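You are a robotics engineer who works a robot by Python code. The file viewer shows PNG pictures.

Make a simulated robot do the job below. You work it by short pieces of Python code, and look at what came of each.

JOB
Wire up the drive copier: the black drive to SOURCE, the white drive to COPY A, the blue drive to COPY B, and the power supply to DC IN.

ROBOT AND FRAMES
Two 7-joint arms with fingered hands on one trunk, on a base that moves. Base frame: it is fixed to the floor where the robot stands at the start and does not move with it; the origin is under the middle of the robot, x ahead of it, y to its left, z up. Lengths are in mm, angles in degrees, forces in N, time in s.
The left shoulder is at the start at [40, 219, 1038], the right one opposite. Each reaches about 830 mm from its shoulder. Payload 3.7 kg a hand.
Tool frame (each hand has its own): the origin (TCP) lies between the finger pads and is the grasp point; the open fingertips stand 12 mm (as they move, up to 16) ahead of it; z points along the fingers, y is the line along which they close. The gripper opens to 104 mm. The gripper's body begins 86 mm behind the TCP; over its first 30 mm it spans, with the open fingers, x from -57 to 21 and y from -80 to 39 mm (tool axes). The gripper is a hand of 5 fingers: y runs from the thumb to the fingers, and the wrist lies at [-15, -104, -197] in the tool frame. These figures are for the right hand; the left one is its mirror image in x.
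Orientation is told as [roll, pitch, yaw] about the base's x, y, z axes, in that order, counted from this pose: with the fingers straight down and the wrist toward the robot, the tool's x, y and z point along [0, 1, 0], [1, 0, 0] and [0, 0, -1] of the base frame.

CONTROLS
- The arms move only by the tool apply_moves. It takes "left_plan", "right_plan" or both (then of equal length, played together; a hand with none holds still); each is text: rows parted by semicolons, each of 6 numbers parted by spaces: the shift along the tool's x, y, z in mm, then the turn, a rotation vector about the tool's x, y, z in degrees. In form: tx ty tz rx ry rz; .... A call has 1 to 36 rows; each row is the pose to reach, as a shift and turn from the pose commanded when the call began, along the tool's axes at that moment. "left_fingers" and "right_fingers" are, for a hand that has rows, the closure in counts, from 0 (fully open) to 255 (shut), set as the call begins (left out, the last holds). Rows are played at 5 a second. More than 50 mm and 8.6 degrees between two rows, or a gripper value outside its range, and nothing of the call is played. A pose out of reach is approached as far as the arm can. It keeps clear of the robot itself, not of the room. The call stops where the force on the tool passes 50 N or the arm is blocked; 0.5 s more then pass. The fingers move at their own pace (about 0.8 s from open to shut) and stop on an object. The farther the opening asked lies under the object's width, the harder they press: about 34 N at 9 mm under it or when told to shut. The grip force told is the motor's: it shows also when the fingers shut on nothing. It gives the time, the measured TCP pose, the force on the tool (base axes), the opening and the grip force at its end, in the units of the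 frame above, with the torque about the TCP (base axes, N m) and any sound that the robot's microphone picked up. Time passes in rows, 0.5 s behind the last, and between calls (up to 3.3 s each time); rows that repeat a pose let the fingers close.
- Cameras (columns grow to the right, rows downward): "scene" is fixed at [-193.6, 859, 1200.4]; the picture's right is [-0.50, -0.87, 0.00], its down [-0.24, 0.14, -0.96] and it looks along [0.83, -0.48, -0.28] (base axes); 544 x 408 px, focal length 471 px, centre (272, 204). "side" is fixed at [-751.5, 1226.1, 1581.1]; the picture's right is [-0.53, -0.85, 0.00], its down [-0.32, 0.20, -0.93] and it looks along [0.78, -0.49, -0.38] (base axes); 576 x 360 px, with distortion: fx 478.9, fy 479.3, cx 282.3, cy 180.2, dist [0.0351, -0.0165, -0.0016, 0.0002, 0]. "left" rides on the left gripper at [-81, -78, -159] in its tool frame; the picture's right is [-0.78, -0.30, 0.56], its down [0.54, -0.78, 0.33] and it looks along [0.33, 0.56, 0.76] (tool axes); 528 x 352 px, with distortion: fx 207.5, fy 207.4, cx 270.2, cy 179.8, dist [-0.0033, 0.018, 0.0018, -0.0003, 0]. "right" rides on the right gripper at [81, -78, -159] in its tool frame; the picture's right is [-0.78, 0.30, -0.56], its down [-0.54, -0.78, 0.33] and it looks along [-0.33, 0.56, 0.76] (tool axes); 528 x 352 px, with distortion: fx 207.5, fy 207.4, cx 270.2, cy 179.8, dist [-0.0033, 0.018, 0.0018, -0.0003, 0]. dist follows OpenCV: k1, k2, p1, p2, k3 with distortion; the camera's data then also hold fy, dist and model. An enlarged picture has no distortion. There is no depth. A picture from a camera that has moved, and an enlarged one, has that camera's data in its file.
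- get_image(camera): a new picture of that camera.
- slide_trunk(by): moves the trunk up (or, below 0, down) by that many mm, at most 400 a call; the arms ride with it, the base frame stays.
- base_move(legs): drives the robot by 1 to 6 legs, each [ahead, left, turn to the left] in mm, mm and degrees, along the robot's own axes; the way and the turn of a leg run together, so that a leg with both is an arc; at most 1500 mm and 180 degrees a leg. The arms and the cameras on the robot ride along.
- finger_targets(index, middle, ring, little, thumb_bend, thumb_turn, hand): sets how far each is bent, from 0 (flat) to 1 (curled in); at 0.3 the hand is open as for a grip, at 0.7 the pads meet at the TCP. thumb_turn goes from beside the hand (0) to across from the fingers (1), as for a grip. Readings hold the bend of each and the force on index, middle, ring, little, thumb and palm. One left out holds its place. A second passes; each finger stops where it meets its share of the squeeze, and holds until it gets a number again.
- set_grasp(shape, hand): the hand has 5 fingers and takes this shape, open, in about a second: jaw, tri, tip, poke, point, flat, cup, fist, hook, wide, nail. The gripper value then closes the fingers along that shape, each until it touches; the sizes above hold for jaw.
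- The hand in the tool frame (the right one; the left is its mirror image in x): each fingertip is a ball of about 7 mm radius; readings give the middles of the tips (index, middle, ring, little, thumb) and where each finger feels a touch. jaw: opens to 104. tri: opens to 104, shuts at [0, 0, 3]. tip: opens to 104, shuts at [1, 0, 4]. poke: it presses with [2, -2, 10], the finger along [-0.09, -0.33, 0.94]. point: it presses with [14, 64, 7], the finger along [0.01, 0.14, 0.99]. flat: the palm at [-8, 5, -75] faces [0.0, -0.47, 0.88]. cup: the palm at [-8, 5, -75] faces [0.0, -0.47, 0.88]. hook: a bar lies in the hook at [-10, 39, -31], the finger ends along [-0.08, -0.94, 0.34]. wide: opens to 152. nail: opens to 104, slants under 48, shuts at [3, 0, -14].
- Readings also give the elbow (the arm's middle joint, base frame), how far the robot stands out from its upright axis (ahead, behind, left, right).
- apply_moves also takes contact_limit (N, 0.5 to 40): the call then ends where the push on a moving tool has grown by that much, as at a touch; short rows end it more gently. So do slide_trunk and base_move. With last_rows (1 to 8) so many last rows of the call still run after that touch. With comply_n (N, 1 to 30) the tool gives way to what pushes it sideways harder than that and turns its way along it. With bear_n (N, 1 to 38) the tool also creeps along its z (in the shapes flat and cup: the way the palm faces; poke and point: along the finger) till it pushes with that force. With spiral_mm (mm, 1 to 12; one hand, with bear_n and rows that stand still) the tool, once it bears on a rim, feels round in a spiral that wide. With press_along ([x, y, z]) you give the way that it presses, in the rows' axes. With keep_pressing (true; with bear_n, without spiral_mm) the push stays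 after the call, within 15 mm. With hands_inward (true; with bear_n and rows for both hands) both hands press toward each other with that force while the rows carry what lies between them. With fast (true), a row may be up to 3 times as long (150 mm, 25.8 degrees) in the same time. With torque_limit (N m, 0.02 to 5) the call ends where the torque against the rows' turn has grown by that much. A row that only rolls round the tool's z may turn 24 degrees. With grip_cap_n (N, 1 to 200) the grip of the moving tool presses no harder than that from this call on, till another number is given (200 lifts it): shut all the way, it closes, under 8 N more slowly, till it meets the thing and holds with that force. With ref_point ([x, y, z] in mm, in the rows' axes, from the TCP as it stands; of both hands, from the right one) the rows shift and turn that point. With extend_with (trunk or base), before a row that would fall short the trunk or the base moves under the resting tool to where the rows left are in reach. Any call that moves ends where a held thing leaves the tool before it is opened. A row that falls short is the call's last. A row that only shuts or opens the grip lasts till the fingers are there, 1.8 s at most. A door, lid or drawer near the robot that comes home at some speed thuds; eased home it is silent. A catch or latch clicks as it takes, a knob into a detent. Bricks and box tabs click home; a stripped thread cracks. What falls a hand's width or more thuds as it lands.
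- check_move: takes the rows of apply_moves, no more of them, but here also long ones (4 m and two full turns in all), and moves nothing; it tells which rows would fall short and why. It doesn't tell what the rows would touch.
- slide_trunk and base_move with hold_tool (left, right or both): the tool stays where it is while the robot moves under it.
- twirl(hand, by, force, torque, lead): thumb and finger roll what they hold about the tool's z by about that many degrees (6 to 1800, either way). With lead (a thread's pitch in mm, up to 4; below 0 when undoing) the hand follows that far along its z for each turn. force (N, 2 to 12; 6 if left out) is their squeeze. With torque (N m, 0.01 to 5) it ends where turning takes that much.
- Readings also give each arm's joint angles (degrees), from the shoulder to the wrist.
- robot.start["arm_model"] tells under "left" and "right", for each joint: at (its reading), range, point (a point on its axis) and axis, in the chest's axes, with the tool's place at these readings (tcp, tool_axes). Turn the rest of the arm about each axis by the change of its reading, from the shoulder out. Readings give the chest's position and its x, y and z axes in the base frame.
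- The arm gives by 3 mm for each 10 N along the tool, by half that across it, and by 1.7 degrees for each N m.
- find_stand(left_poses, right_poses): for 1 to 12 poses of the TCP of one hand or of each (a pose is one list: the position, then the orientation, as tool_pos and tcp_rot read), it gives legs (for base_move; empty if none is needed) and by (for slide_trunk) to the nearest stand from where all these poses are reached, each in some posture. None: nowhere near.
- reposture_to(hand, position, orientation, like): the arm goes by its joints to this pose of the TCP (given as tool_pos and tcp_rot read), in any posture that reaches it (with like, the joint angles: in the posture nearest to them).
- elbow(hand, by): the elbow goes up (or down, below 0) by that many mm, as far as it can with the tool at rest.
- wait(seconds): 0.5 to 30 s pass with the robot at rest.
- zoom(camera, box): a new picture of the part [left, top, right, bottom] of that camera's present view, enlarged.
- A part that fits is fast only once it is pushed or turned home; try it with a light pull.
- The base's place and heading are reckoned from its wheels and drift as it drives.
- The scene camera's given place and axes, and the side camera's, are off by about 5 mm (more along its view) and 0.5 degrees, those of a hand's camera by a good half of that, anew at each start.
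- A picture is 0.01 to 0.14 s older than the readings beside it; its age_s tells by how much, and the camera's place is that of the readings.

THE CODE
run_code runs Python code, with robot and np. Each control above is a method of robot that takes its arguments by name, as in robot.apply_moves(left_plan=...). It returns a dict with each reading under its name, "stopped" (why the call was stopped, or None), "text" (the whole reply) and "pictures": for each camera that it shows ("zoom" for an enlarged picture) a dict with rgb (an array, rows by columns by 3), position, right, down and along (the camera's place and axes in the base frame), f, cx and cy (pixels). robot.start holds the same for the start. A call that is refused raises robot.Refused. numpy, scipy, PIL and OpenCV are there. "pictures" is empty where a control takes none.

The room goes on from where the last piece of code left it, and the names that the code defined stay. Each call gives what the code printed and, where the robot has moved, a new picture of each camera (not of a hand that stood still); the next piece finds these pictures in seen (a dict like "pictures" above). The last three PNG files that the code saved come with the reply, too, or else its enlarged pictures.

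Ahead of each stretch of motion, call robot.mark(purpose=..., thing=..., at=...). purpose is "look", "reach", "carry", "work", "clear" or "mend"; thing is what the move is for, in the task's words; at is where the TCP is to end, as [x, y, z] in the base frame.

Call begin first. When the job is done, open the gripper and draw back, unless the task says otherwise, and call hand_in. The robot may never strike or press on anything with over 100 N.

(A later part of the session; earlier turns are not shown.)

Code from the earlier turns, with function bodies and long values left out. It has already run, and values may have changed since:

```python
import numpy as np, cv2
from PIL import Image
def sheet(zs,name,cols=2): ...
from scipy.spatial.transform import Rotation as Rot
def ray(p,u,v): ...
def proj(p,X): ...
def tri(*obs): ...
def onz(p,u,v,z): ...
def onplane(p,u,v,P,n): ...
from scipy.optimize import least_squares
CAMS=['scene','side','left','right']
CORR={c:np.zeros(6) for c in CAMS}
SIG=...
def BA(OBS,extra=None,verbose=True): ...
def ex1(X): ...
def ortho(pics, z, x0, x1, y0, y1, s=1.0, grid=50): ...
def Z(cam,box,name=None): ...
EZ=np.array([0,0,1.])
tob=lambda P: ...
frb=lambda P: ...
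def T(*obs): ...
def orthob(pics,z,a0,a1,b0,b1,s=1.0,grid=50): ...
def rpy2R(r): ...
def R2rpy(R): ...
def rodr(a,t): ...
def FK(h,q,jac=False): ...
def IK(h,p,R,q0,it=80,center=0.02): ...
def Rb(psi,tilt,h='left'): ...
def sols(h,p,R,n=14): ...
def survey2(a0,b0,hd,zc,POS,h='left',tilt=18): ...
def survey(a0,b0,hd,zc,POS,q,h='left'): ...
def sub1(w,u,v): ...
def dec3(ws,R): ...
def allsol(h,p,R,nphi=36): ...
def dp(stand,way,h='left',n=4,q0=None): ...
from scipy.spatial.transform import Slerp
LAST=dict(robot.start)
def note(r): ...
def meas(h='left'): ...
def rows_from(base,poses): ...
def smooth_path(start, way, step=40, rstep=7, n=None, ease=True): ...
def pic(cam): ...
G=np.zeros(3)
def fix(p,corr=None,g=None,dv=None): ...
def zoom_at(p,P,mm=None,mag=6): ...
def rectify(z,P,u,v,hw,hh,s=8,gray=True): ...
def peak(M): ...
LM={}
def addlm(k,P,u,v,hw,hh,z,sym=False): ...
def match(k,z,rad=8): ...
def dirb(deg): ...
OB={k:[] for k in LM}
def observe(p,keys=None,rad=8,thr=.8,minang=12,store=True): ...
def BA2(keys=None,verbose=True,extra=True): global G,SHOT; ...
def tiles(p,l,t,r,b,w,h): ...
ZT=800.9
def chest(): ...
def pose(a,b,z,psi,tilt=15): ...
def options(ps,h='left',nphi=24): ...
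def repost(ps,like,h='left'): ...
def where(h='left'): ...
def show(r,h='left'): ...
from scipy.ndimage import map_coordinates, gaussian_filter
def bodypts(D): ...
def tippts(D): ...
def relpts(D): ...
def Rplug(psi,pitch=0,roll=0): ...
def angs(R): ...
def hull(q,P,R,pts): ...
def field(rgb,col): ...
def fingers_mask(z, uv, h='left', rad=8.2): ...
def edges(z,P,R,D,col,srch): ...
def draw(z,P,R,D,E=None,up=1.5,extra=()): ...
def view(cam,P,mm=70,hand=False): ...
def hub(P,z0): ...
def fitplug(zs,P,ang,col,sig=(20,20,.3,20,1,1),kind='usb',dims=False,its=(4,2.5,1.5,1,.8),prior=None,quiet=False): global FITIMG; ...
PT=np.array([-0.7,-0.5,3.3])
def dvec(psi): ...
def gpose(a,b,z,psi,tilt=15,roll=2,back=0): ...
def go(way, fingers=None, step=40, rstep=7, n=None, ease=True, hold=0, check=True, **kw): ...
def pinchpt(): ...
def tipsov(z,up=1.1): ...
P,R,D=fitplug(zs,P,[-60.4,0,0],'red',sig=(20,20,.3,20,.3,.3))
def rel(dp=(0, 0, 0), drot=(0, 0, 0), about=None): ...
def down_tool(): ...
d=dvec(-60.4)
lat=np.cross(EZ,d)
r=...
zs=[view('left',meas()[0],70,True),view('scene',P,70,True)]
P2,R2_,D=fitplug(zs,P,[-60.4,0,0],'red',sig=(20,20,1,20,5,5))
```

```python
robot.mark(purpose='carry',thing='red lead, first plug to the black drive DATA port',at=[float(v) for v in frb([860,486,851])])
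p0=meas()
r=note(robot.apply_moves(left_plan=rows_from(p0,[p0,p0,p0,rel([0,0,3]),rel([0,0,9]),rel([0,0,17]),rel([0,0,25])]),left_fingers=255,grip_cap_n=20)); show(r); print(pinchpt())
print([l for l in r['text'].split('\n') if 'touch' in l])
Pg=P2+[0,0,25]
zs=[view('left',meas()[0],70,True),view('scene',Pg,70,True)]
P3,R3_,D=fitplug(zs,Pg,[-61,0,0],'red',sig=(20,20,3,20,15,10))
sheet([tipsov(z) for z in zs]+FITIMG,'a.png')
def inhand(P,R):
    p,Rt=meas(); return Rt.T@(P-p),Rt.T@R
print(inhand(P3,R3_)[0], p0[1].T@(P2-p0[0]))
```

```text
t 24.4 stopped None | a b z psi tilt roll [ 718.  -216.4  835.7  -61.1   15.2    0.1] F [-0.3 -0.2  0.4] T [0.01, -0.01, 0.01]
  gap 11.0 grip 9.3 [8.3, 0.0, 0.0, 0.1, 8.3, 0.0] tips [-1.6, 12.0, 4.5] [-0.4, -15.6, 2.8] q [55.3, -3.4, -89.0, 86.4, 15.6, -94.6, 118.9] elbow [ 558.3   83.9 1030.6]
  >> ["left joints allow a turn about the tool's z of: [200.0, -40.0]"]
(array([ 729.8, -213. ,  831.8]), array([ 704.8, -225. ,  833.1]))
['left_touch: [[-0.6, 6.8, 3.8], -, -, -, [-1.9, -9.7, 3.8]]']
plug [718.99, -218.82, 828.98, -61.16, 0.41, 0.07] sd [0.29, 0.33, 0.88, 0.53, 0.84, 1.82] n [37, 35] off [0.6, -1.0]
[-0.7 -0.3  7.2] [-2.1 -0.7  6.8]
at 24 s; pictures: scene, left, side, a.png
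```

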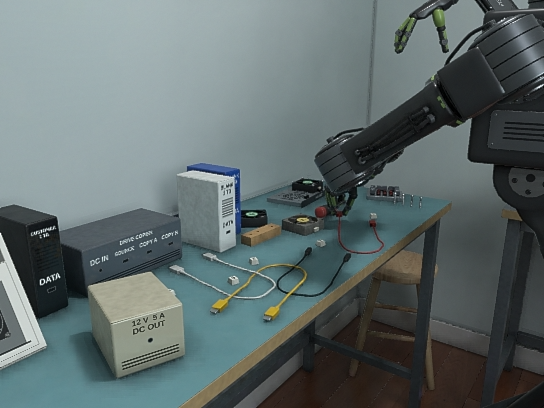

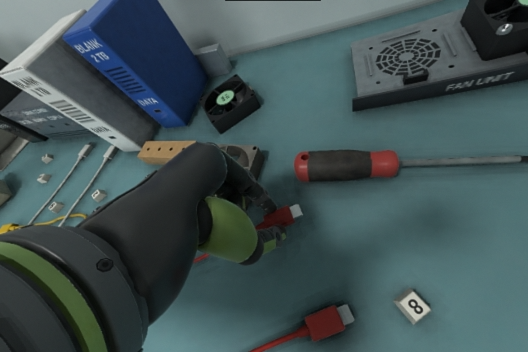

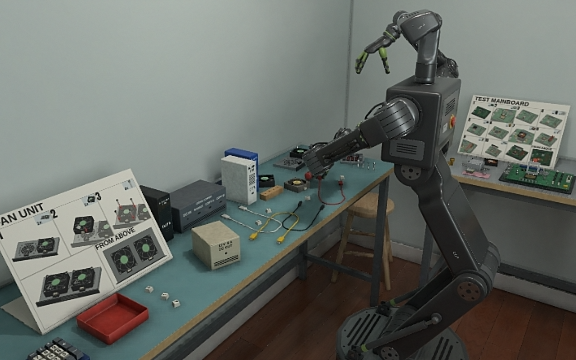

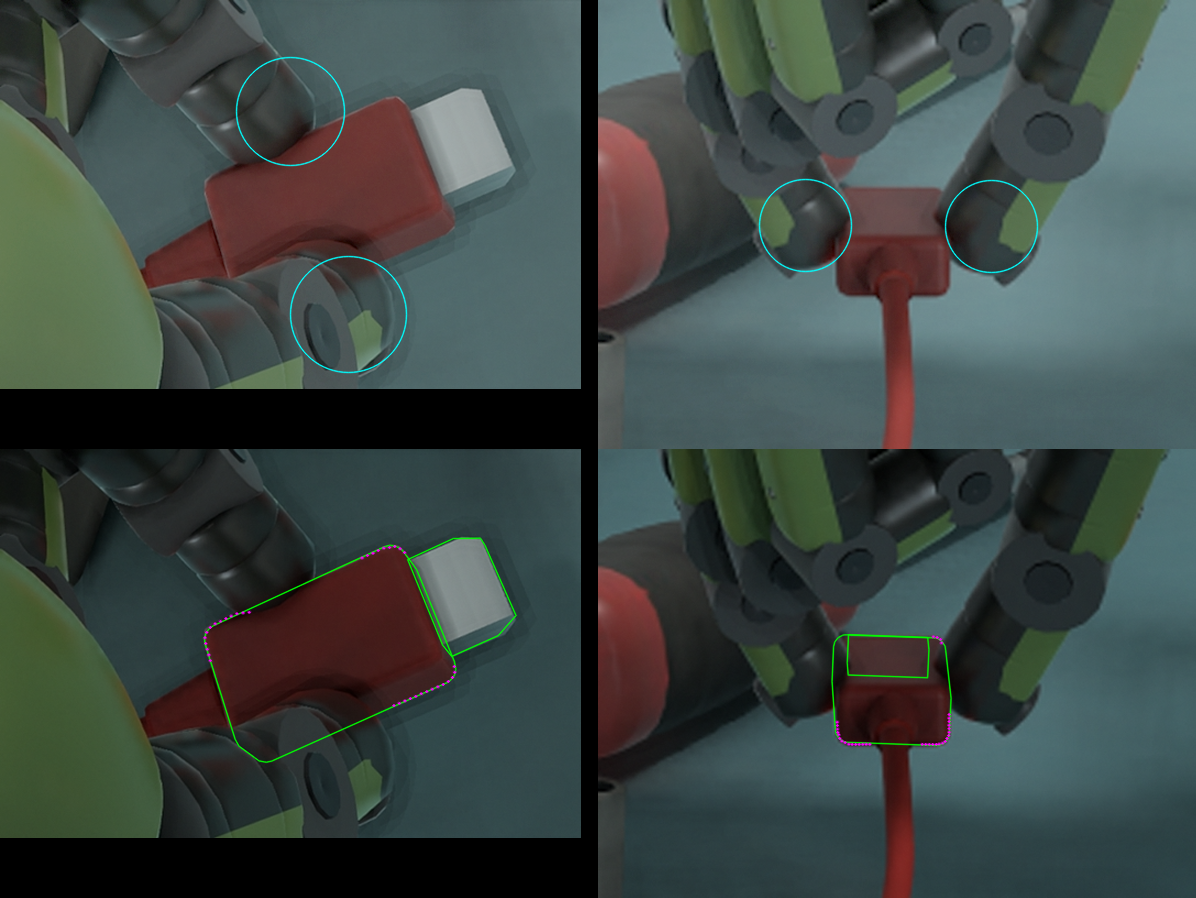

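```python
IH=inhand(P3,R3_)
r=go([pose(690,-180,940,-63),pose(645,-155,1090,-70),pose(635,-185,1288,-80)],step=32)
```

```text
t 28.0 stopped None | a b z psi tilt roll [ 633.7 -187.7 1287.2  -79.6   15.     0.1] F [ 0.1  0.5 -0.3] T [-0.0, 0.02, 0.0]
  gap 10.4 grip 8.1 [8.5, 0.0, 0.0, 0.0, 8.5, 0.0] tips [-1.3, 11.4, 4.3] [-2.3, -15.1, 3.2] q [129.2, 7.9, -76.3, 99.6, 92.2, -96.5, 107.4] elbow [ 541.6  144.3 1415.6]
  >> ["left joints allow a turn about the tool's z of: [190.0, -80.0]"]
at 28 s; pictures: scene, left, side
```

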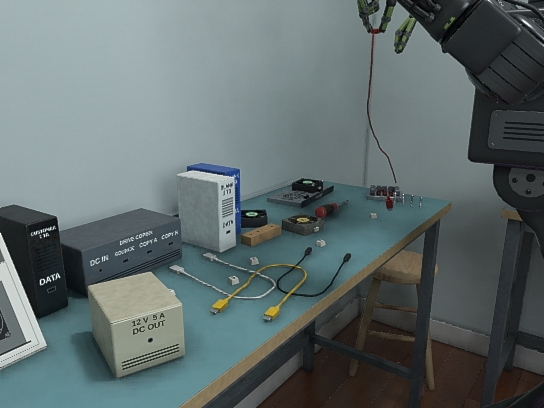

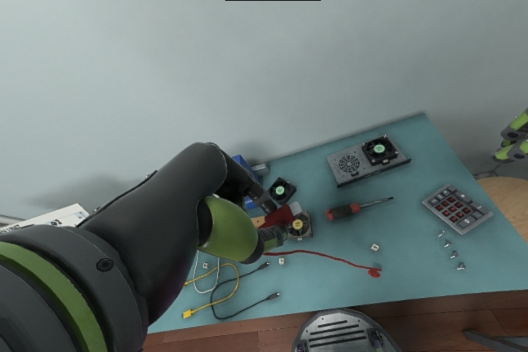

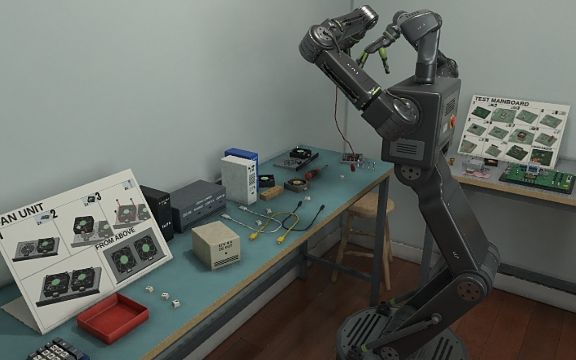

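```python
a=Z('scene',[300,20,480,240]); b=Z('left',[260,190,400,290]); c=Z('right',[0,60,260,260]); d=Z('side',[280,50,420,190])
sheet([a,b,c,d],'a.png')
print(LAST['time'], robot.get_image(camera='scene')['text'])
```

```text
28.0 taken
at 32 s; pictures: a.png
```

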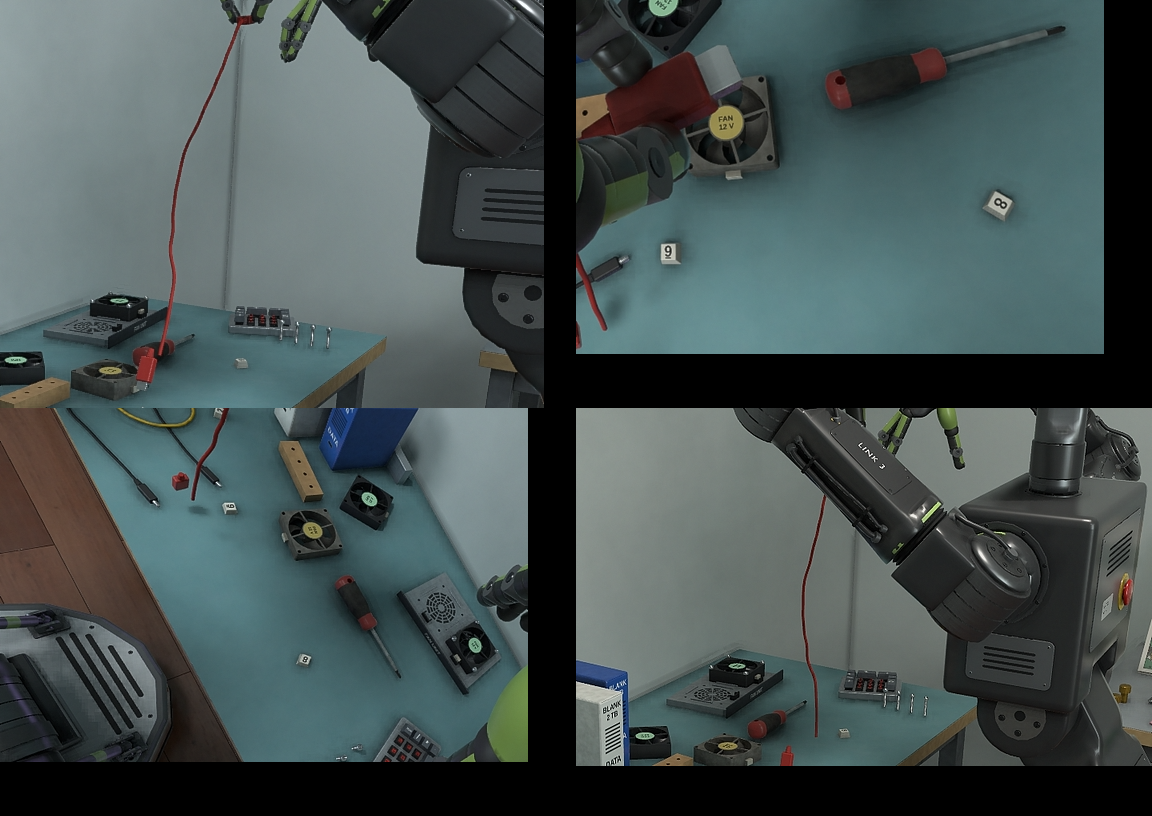

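```python
ims=[]
for i in range(8):
    r=note(robot.wait(seconds=0.5))
    a=Z('scene',[290,20,450,250]); ims.append(a); print(r['time'],a['rgb'].shape)
sheet(ims,'a.png',4)
```

```text
36.4 (408, 544, 3)
37.0 (408, 544, 3)
37.7 (408, 544, 3)
38.3 (408, 544, 3)
39.0 (408, 544, 3)
39.6 (408, 544, 3)
40.1 (408, 544, 3)
40.7 (408, 544, 3)
at 41 s; pictures: scene, side
```

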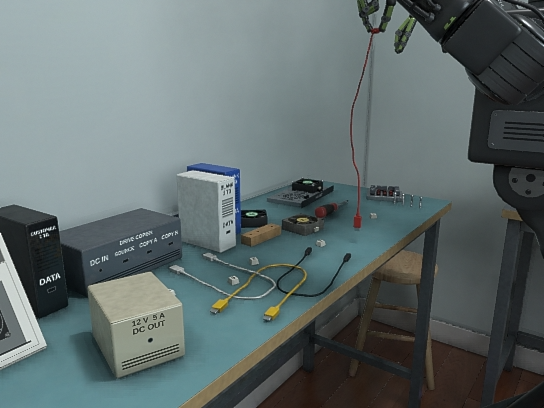

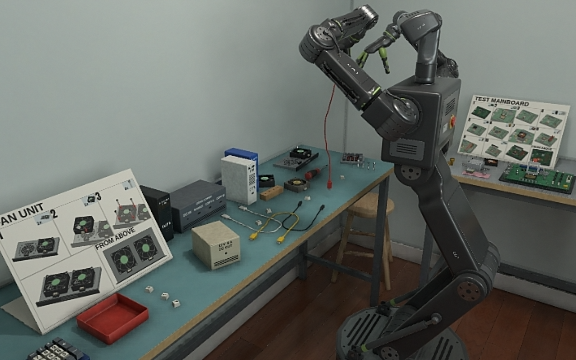

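View /workdir/runs/start0/a.png

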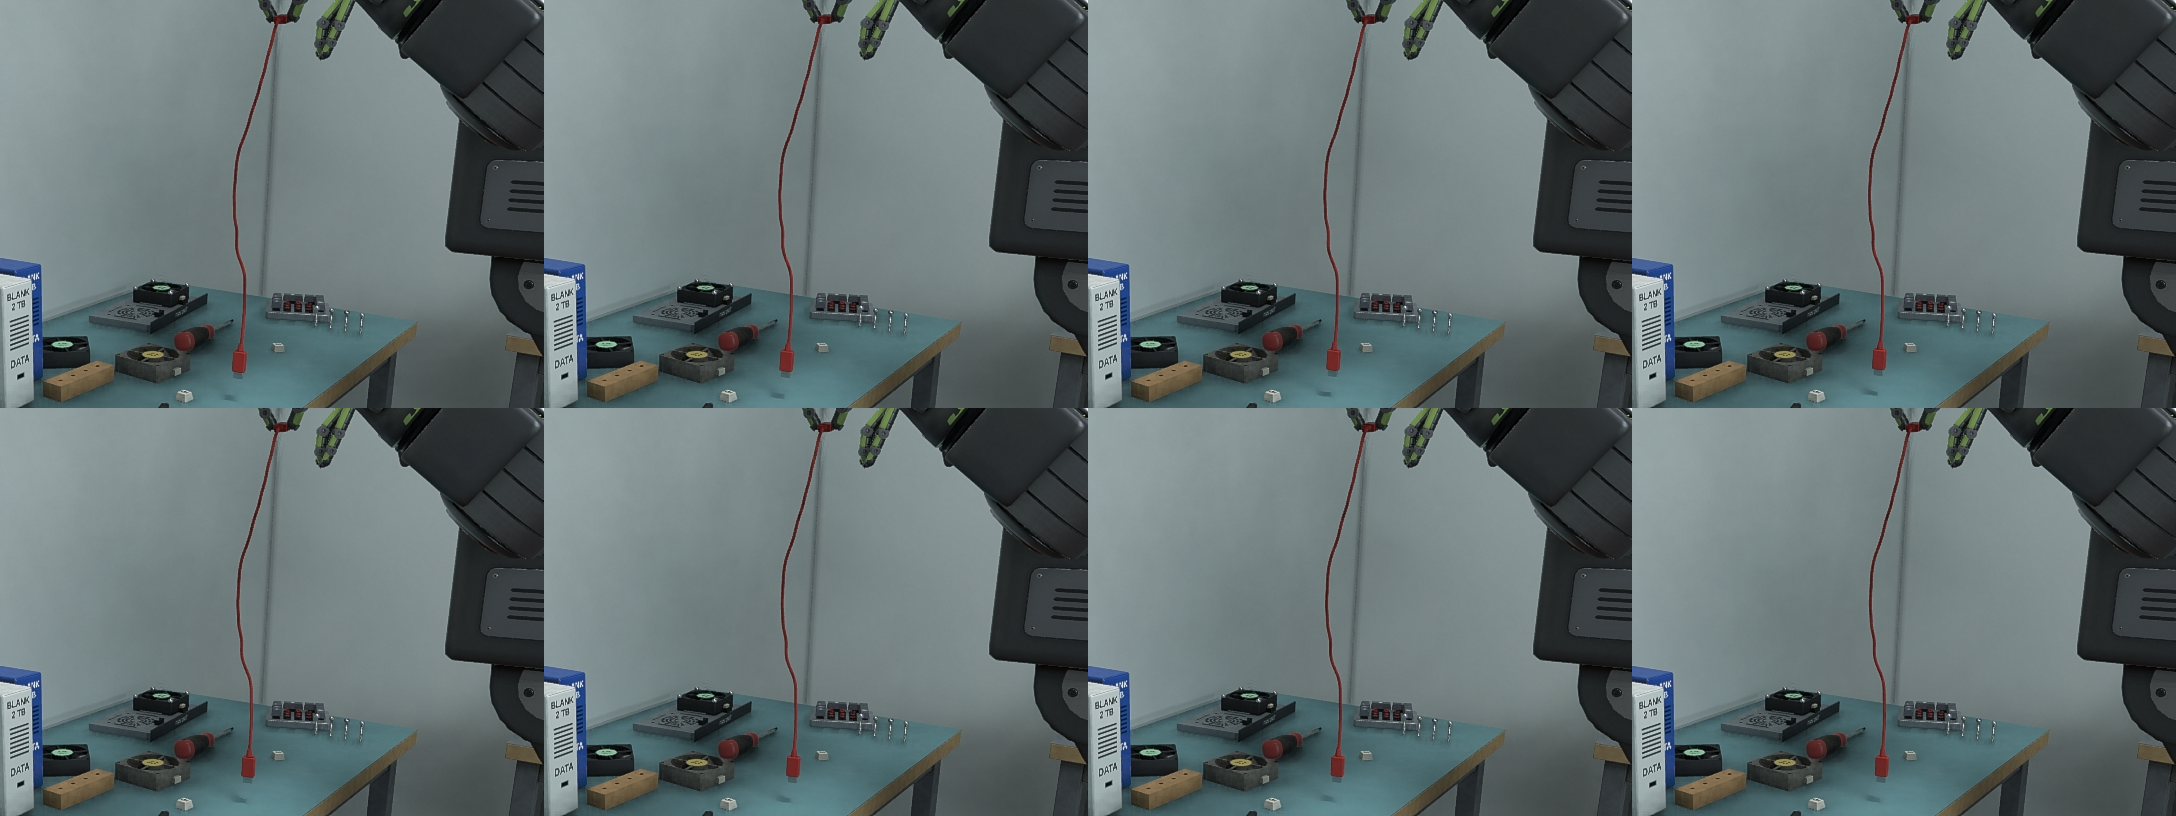

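```python
def blob(z,col,near=None,thr=.45,er=None):
    m=(field(z['rgb'],col)>thr).astype(np.uint8); dt=cv2.distanceTransform(m,cv2.DIST_L2,5)
    j,i=np.unravel_index(gaussian_filter(dt,4).argmax(),dt.shape); return float(i),float(j)
sc=pic('scene'); lf=pic('left'); rt=pic('right')
Image.fromarray(np.hstack([lf['rgb'],rt['rgb']])).save('b.png')
Pg=frb([640,-130,855])
zs=[zoom_at(p,Pg,200) for p in(sc,lf,rt)]
sheet(zs,'a.png')
```

```text
at 41 s; pictures: b.png, a.png
```

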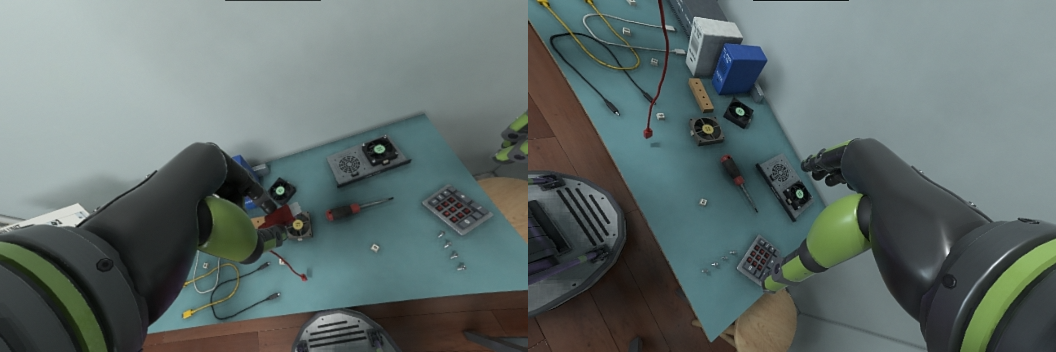

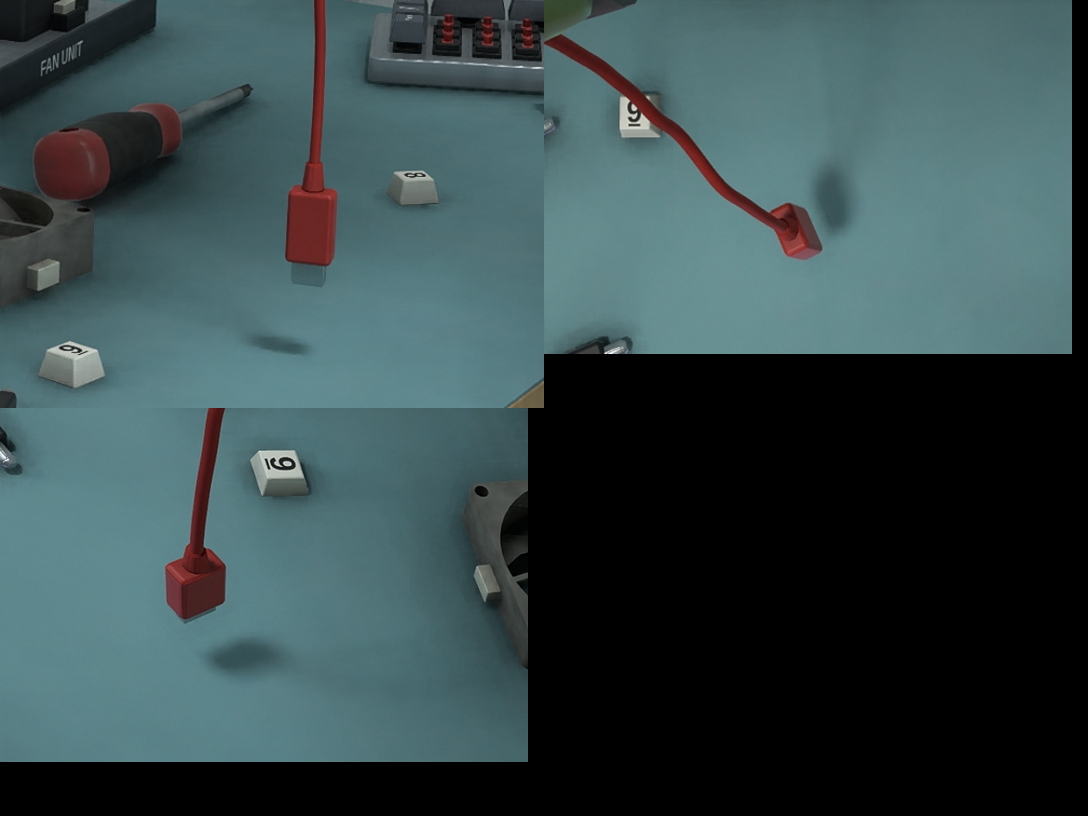

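```python
Tl,e=T((zs[0],311,228),(zs[1],799-544,232),(zs[2],195,586-408)); print(tob(Tl),e,tob(Tl)-tob(meas()[0]))
a=onz(fix(zs[1]),782-544,207,Tl[2]+13); b=onz(fix(zs[1]),795-544,243,Tl[2]+13); d=tob(b-a); print('wide axis',np.degrees(np.arctan2(d[1],d[0])))
OFF=tob(Tl)-tob(meas()[0])
for tgt in (pose(610,290,1288,-90),pose(615,280,1280,-100),pose(615,280,1280,-80)):
    pp=smooth_path(meas(),[tgt]); print(robot.check_move(left_plan=rows_from(meas(),pp))['text'].split('\n')[0]); print(np.round(options(tgt)[:2]).astype(int))
```

```text
[ 621.3 -122.6  851.1] [0.3, 1.4, 1.4] [ -11.8   65.  -437.6]
wide axis -170.1901882649551
every row is in reach
[[  24  109   12  102  121  -81   21   34  262  405 1319]
 [  27  120    0  102  132  -71   14   27  235  379 1364]]
every row is in reach
[[  17  108   17  100  125  -81   11   34  276  407 1316]
 [  22  119    2  100  136  -72    3   28  250  384 1362]]
every row is in reach
[[  26  110   11  108  115  -78   35   36  256  403 1323]
 [  26  110   11  108  -65   78 -145   27  256  403 1323]]
at 41 s; pictures: scene, side
```

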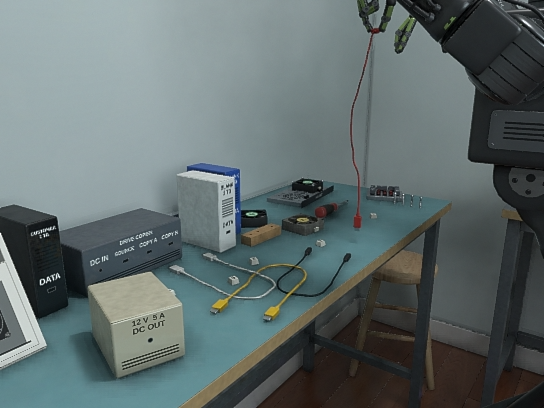

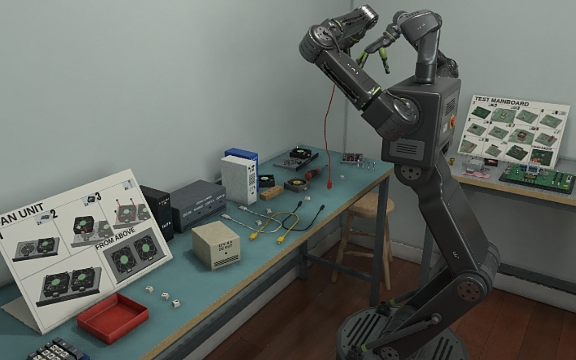

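```python
def shaped(tgt,boxes=(12,6,6),base=None):
    base=base or meas(); v=np.ones(boxes[0])
    for b in boxes[1:]: v=np.convolve(v,np.ones(b))
    s=np.cumsum(v)/v.sum(); sl=Slerp([0,1],Rot.from_matrix([base[1],tgt[1]]))
    return [(base[0]+(tgt[0]-base[0])*u,sl(min(u,1)).as_matrix()) for u in s]
def play(pp,check=True,**kw):
    plan=rows_from(meas(),pp)
    if check:
        t=robot.check_move(left_plan=plan)['text']
        if 'every row is in reach' not in t: print(t); raise RuntimeError('short')
    r=note(robot.apply_moves(left_plan=plan,**kw)); show(r); return r
r=play(shaped(pose(607,262,1288,-98)))
```

```text
t 46.1 stopped None | a b z psi tilt roll [ 611.1  264.4 1287.3  -98.    15.1   -0.1] F [-0.7 -0.  -0.7] T [-0.0, 0.02, 0.01]
  gap 11.6 grip 8.9 [8.2, 0.0, 0.0, 0.0, 8.1, 0.1] tips [-1.0, 10.7, 4.6] [-1.2, -14.7, 2.2] q [112.1, 80.1, -59.3, 102.7, 108.9, -99.8, 26.8] elbow [ 346.6  424.7 1247.5]
  >> ["left joints allow a turn about the tool's z of: [90.0, -110.0]"]
at 46 s; pictures: scene, left, side
```

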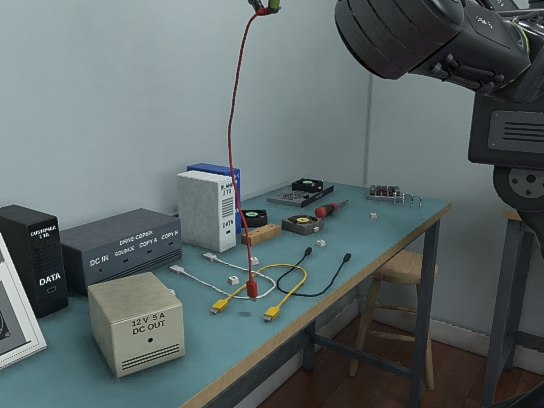

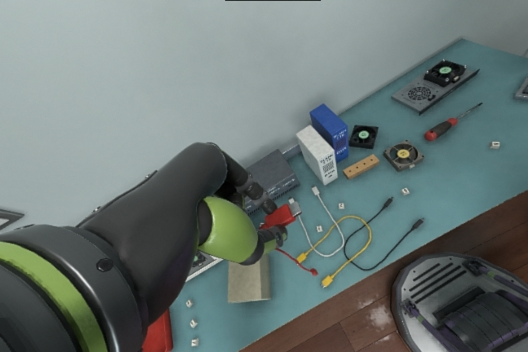

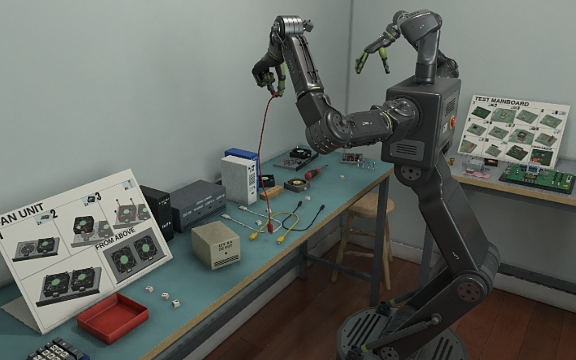

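```python
sc=pic('scene'); lf=pic('left')
print(observe(lf))
zs=[zoom_at(p,frb([622,330,851]),160) for p in(sc,lf)]
b=[blob(z,'red') for z in zs]; Tl,e=T((zs[0],*b[0]),(zs[1],*b[1])); print(b,tob(Tl),e)
sheet(zs,'a.png')
```

```text
{'copyB': (0.86, np.float64(-0.7), np.float64(0.1)), 'copyA': (0.85, np.float64(-0.6), np.float64(0.1)), 'src': (0.31, np.float64(-4.4), np.float64(8.0)), 'dcin': (0.83, np.float64(-0.7), np.float64(0.2)), 'kDATA': (0.07, np.float64(3.3), np.float64(5.3)), 'wDATA': (0.98, np.float64(-0.8), np.float64(0.1)), 'bDATA': (0.9, np.float64(-0.9), np.float64(0.2)), 'key6': (0.95, np.float64(-0.8), np.float64(-0.2)), 'key2': (0.99, np.float64(-0.9), np.float64(-0.2)), 'key9': (0.99, np.float64(-1.2), np.float64(-0.3)), 'key8': (0.97, np.float64(-1.7), np.float64(-0.3)), 'h1': (0.98, np.float64(-1.0), np.float64(-0.0)), 'h4': (0.99, np.float64(-1.2), np.float64(0.2)), 'fanU': (0.98, np.float64(-2.2), np.float64(-0.3)), 'key3': (0.66, np.float64(-0.5), np.float64(-0.0)), 'key5': (0.37, np.float64(7.8), np.float64(6.5))}
[(322.0, 187.0), (258.0, 0.0)] [652.5 296.4 838.8] [18.3, 18.3]
at 49 s; pictures: a.png
```

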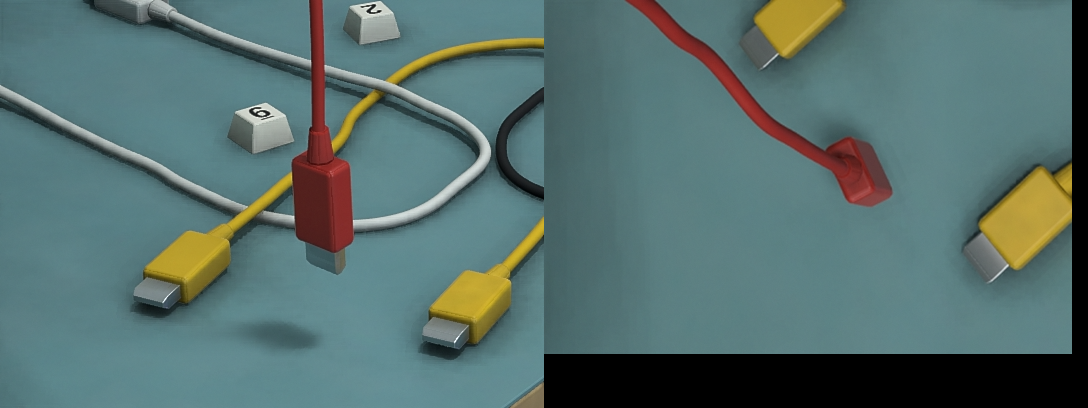

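```python
print(tob(T((zs[0],323,200),(zs[1],318,173))[0]))
r=go([pose(613,272,1259,-98),pose(628,312,1240,-97),pose(670,332,1195,-92),pose(715,350,1150,-80)],step=16)
zs=[zoom_at(pic(c),frb([650,360,820]),260) for c in('scene','left')]; sheet(zs,'a.png')
```

```text
[615.  314.7 847.7]
t 52.1 stopped None | a b z psi tilt roll [ 714.7  350.4 1149.4  -80.3   14.9    0.3] F [ 1.1  0.3 -0.1] T [0.03, 0.01, 0.02]
  gap 11.6 grip 9.6 [8.1, 0.0, 0.0, 0.1, 8.1, 0.0] tips [-1.0, 10.7, 4.6] [-1.2, -14.7, 2.2] q [93.0, 84.9, -69.5, 97.8, 92.3, -73.4, 25.7] elbow [ 333.2  427.2 1216.8]
  >> ["left joints allow a turn about the tool's z of: [100.0, -130.0]"]
at 52 s; pictures: scene, left, side, a.png
```

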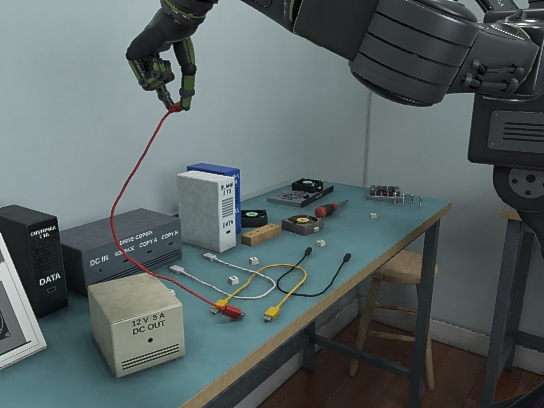

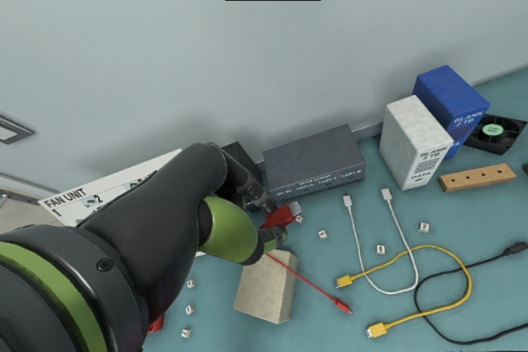

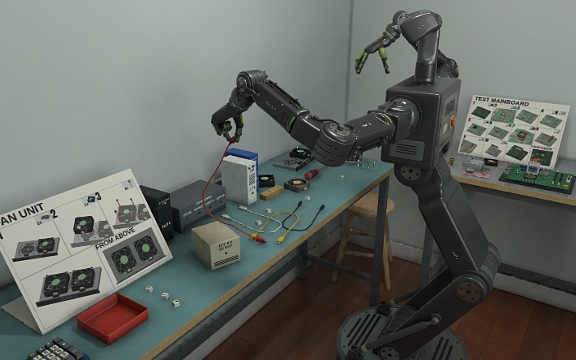

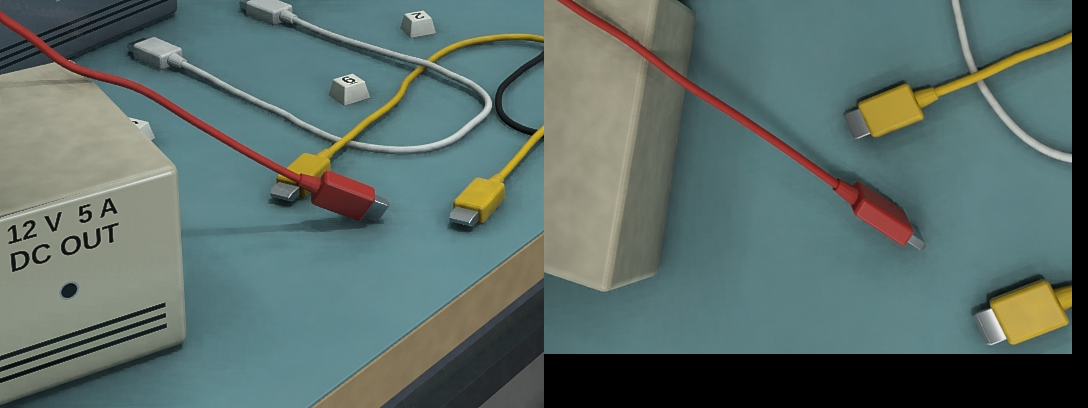

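```python
r=go([pose(750,430,1095,-45),pose(795,485,1020,-12),pose(820,488,970,0)],step=22,rstep=6)
zs=[zoom_at(pic(c),frb([690,420,860]),400) for c in('scene','left','side')]+[zoom_at(pic('scene'),frb([630,340,820]),160)]; sheet(zs,'a.png')
```

```text
t 55.6 stopped None | a b z psi tilt roll [818.7 487.2 968.6   0.1  14.8  -0.1] F [1.5 0.4 0.1] T [-0.01, 0.01, 0.03]
  gap 12.9 grip 8.6 [8.7, 0.0, 0.0, 0.1, 8.8, 0.0] tips [-1.3, 10.6, 3.5] [-1.2, -14.7, 2.2] q [79.7, 60.1, -84.6, 67.1, 47.5, -76.9, 106.0] elbow [ 458.   386.5 1185.7]
  >> ["left joints allow a turn about the tool's z of: [70.0, -40.0]"]
at 56 s; pictures: scene, left, side, a.png
```

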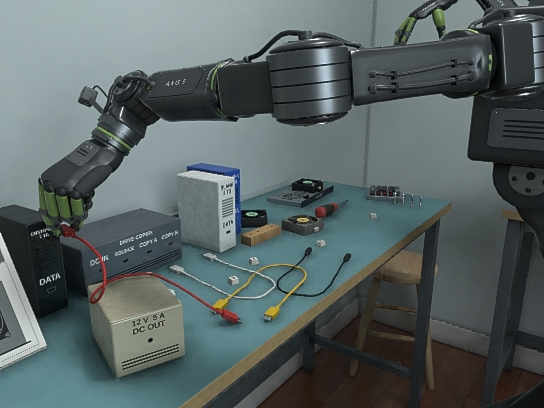

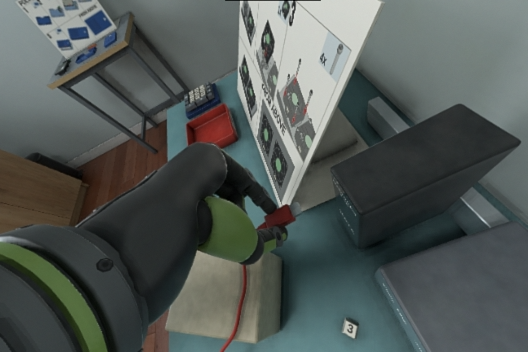

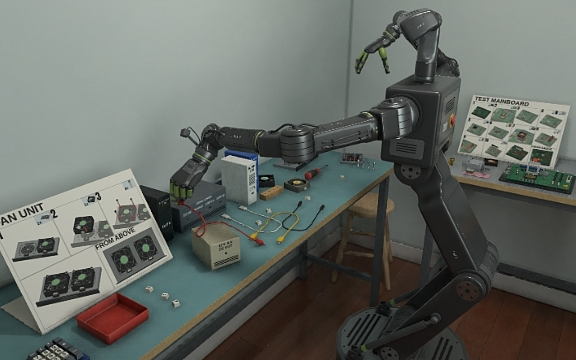

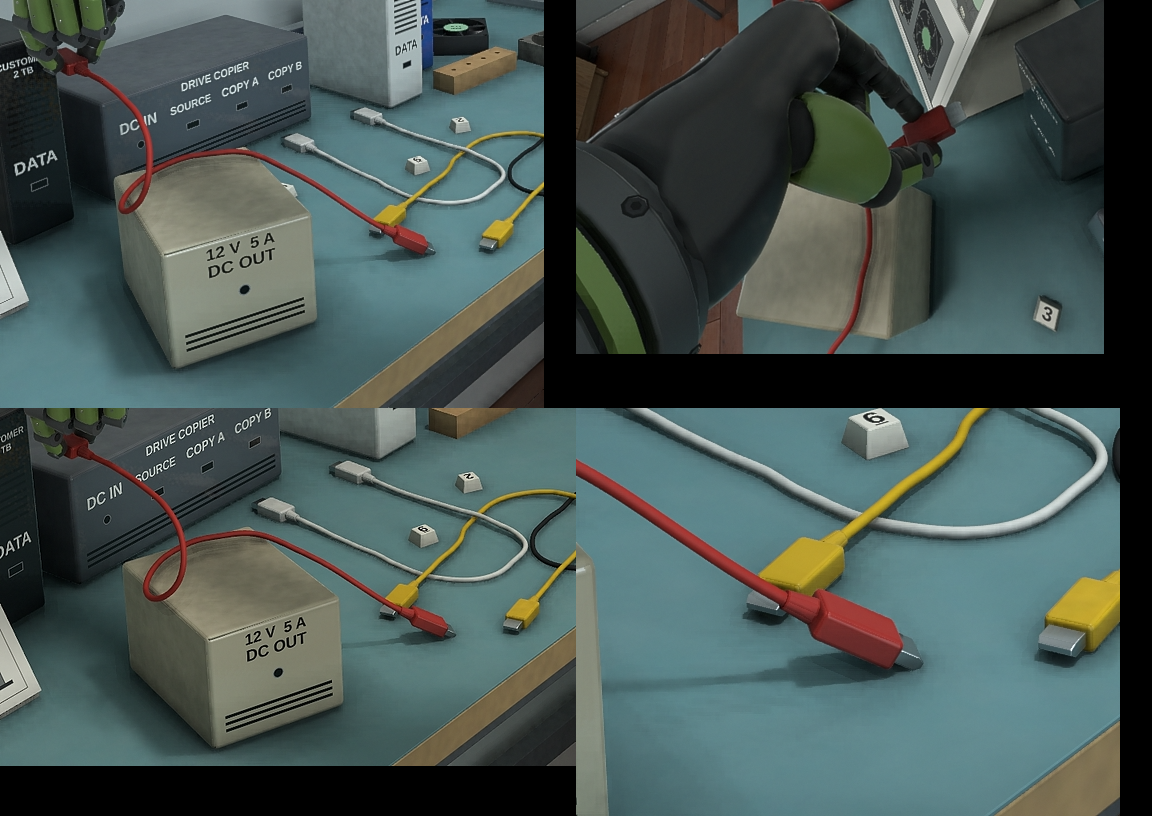

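```python
import re
def BA2(keys=None,verbose=True):
    global G,SHOT
    keys=[k for k in (keys or OB) if len(OB[k])>=2]; shots={}; rec=[]
    for ki,k in enumerate(keys):
        for p,u,v in OB[k]:
            fix(p); sid=(p['cam'],p.get('ep',0),p.get('t',0)) if p['cam'] in('left','right') else (p['cam'],)
            si=shots.setdefault(sid,len(shots))
            o,d=ray({**{a:p[a] for a in('f','cx','cy')},**{a:p[a] for a in('fy','dist') if a in p},'position':np.zeros(3),'right':[1,0,0],'down':[0,1,0],'along':[0,0,1]},u,v)
            rec.append((ki,si,CAMS.index(p['cam']),p['cam'] in('scene','side') or p.get('ep',0)==0,np.array(p['position'],float),p['_A'],d,p['cam'] in('left','right')))
    KI,SI,CI,EP,PO,AA,DD,HC=[np.array([r[i] for r in rec]) for i in range(8)]; ns=len(shots)
    sg=np.array([SIG[c] for c in CAMS]); ss=np.array([.4,.4,.4,.1,.1,.1])
    def parts(x): return x[:24].reshape(4,6),x[24:27],x[27:27+6*ns].reshape(ns,6),x[27+6*ns:].reshape(-1,3)
    def geo(x):
        C,g,S,Xs=parts(x); c=C[CI]+S[SI]*HC[:,None]
        pos=PO+np.einsum('nij,nj->ni',AA,c[:,:3]); d=np.einsum('nij,nj->ni',AA,Rot.from_rotvec(np.radians(c[:,3:])).apply(DD))
        Rg=rodr(EZ,np.radians(g[2])); o=np.array([290,9,0.])
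        pos=np.where(EP[:,None],(pos-o)@Rg.T+o+[g[0],g[1],0],pos); d=np.where(EP[:,None],d@Rg.T,d)
        v=Xs[KI]-pos; return np.cross(v,d),np.linalg.norm(v,axis=1)
    def res(x):
        C,g,S,Xs=parts(x); e,dist=geo(x); Xd=dict(zip(keys,Xs))
        r=[(C/sg).ravel(),g/[10,10,2],(S/ss).ravel(),(e/np.hypot(0.12,dist*0.0003)[:,None]).ravel()]; ex=[]
        for grp,s in ((['key6','key2','key9','key8','key3'],.3),(['h1','h4'],.3),(['copyB','copyA','src','dcin'],.15),(['copyB','kDATA','wDATA','bDATA','dcout'],.4)):
            grp=[k for k in grp if k in Xd]; ex+=[(Xd[k][2]-Xd[grp[0]][2])/s for k in grp[1:]]
        if all(k in Xd for k in('copyB','copyA','src','dcin')):
            u=Xd['dcin']-Xd['copyB']; u=u/np.linalg.norm(u); ex+=[np.cross(u,Xd[k]-Xd['copyB'])[2]/.1 for k in('copyA','src')]
        return np.concatenate(r+[np.array(ex)])
    x0=np.concatenate([CORR[c] for c in CAMS]+[G,np.zeros(6*ns)]+[LM[k]['P'] for k in keys])
    s=least_squares(res,x0,loss='soft_l1',f_scale=2.5,x_scale='jac',max_nfev=60)
    C,G,S,Xs=parts(s.x)
    for i,c in enumerate(CAMS): CORR[c]=C[i].copy()
    e=np.linalg.norm(geo(s.x)[0],axis=1)
    for k,P in zip(keys,Xs): LM[k]['P']=P.copy()
    SHOT={sid:S[i] for sid,i in shots.items()}
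    if verbose:
        print('G',np.round(G,2).tolist(),{c:np.round(CORR[c],2).tolist() for c in CAMS})
        print({k:(np.round(tob(Xs[i]),1).tolist(),round(float(e[KI==i].max()),1)) for i,k in enumerate(keys)})
PSI={'kDATA':1.5,'src':-1.,'dcin':-1.,'copyA':-1.,'copyB':-1.,'wDATA':0.,'bDATA':-1.,'dcout':-22.}
for k in PSI:
    LM[k]['u']=dirb(PSI[k]-90)
    if k!='bDATA': z=zoom_at(pic('scene'),LM[k]['P'],mag=8); LM[k]['zs']=z
z=LM['kDATA']['zs']; addlm('kDATA',onplane(fix(z),*match('kDATA',z,3)[0],LM['kDATA']['P'],dirb(1.5)),dirb(-88.5),-EZ,9.5,5.5,z,True)
lf=pic('left'); print(observe(lf,['kDATA','dcin','src','key3','key5'],rad=5,minang=6,thr=.7))
BA2()
def held():
    p,R=meas(); return p+R@IH[0],R@IH[1]
Ph,Rh=held()
zs=[view('left',Ph,70,True),view('scene',Ph,70,True)]; zs[1]['off']=.4
P,R,D=fitplug(zs,Ph,angs(Rh),'red',sig=(3,3,3,10,15,10)); print('was',tob(Ph),angs(Rh),'inhand',inhand(P,R)[0],IH[0])
def portpoly(k):
    L=LM[k]
    if 'dc' in k: return np.array([L['P']+4*(np.cos(a)*L['u']+np.sin(a)*L['v']) for a in np.linspace(0,6.28,24)])
    return np.array([L['P']+L['u']*a+L['v']*b for a,b in((-7.4,-3.4),(7.4,-3.4),(7.4,3.4),(-7.4,3.4))])
zp=view('left',LM['kDATA']['P'],60)
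zp['rgb']=np.clip(255*(zp['rgb']/255.)**.6,0,255).astype(np.uint8)
sheet(FITIMG+[zp,draw(zp,None,None,None,up=1.1,extra=[portpoly('kDATA')])],'a.png')
```

```text
{'kDATA': (0.19, np.float64(-0.0), np.float64(1.6)), 'dcin': (0.15, np.float64(-1.3), np.float64(-5.0)), 'key3': (0.94, np.float64(1.4), np.float64(0.9))}
G [-1.19, -1.49, -0.59] {'scene': [0.9, -1.29, 7.26, 0.01, 0.56, 0.02], 'side': [0.59, 0.94, 1.89, 0.15, -0.07, 0.06], 'left': [0.73, -0.97, -2.71, 0.02, 0.12, 0.07], 'right': [-1.22, 0.6, -2.06, -0.33, 0.05, -0.35]}
{'copyB': ([887.0, 221.5, 845.5], 0.2), 'copyA': ([887.9, 278.5, 845.5], 0.2), 'src': ([888.8, 335.4, 845.5], 0.1), 'dcin': ([889.7, 390.2, 845.4], 0.1), 'kDATA': ([888.5, 485.1, 845.5], 0.0), 'wDATA': ([836.1, 94.7, 845.5], 0.1), 'dcout': ([637.6, 492.6, 845.5], 0.1), 'bDATA': ([883.9, 16.1, 845.5], 0.1), 'key6': ([719.3, 218.0, 811.0], 0.1), 'key2': ([745.9, 119.7, 811.0], 0.1), 'key9': ([683.2, -56.8, 810.9], 0.1), 'key8': ([668.0, -328.0, 810.9], 0.1), 'h1': ([824.1, 28.4, 822.6], 0.1), 'h4': ([818.2, -49.2, 822.6], 0.2), 'fanU': ([961.7, -446.0, 838.8], 0.1), 'key3': ([833.4, 376.3, 811.0], 0.0)}
plug [824.27, 486.31, 962.55, 3.69, 4.38, -9.38] sd [0.13, 0.17, 0.37, 0.6, 0.8, 2.31] n [40, 24] off [-0.1, -0.1]
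was [821.2 487.  961.9] [ 0.   0.  -0.1] inhand [-3.9 -0.9  7.3] [-0.7 -0.3  7.2]
at 56 s; pictures: a.png
```

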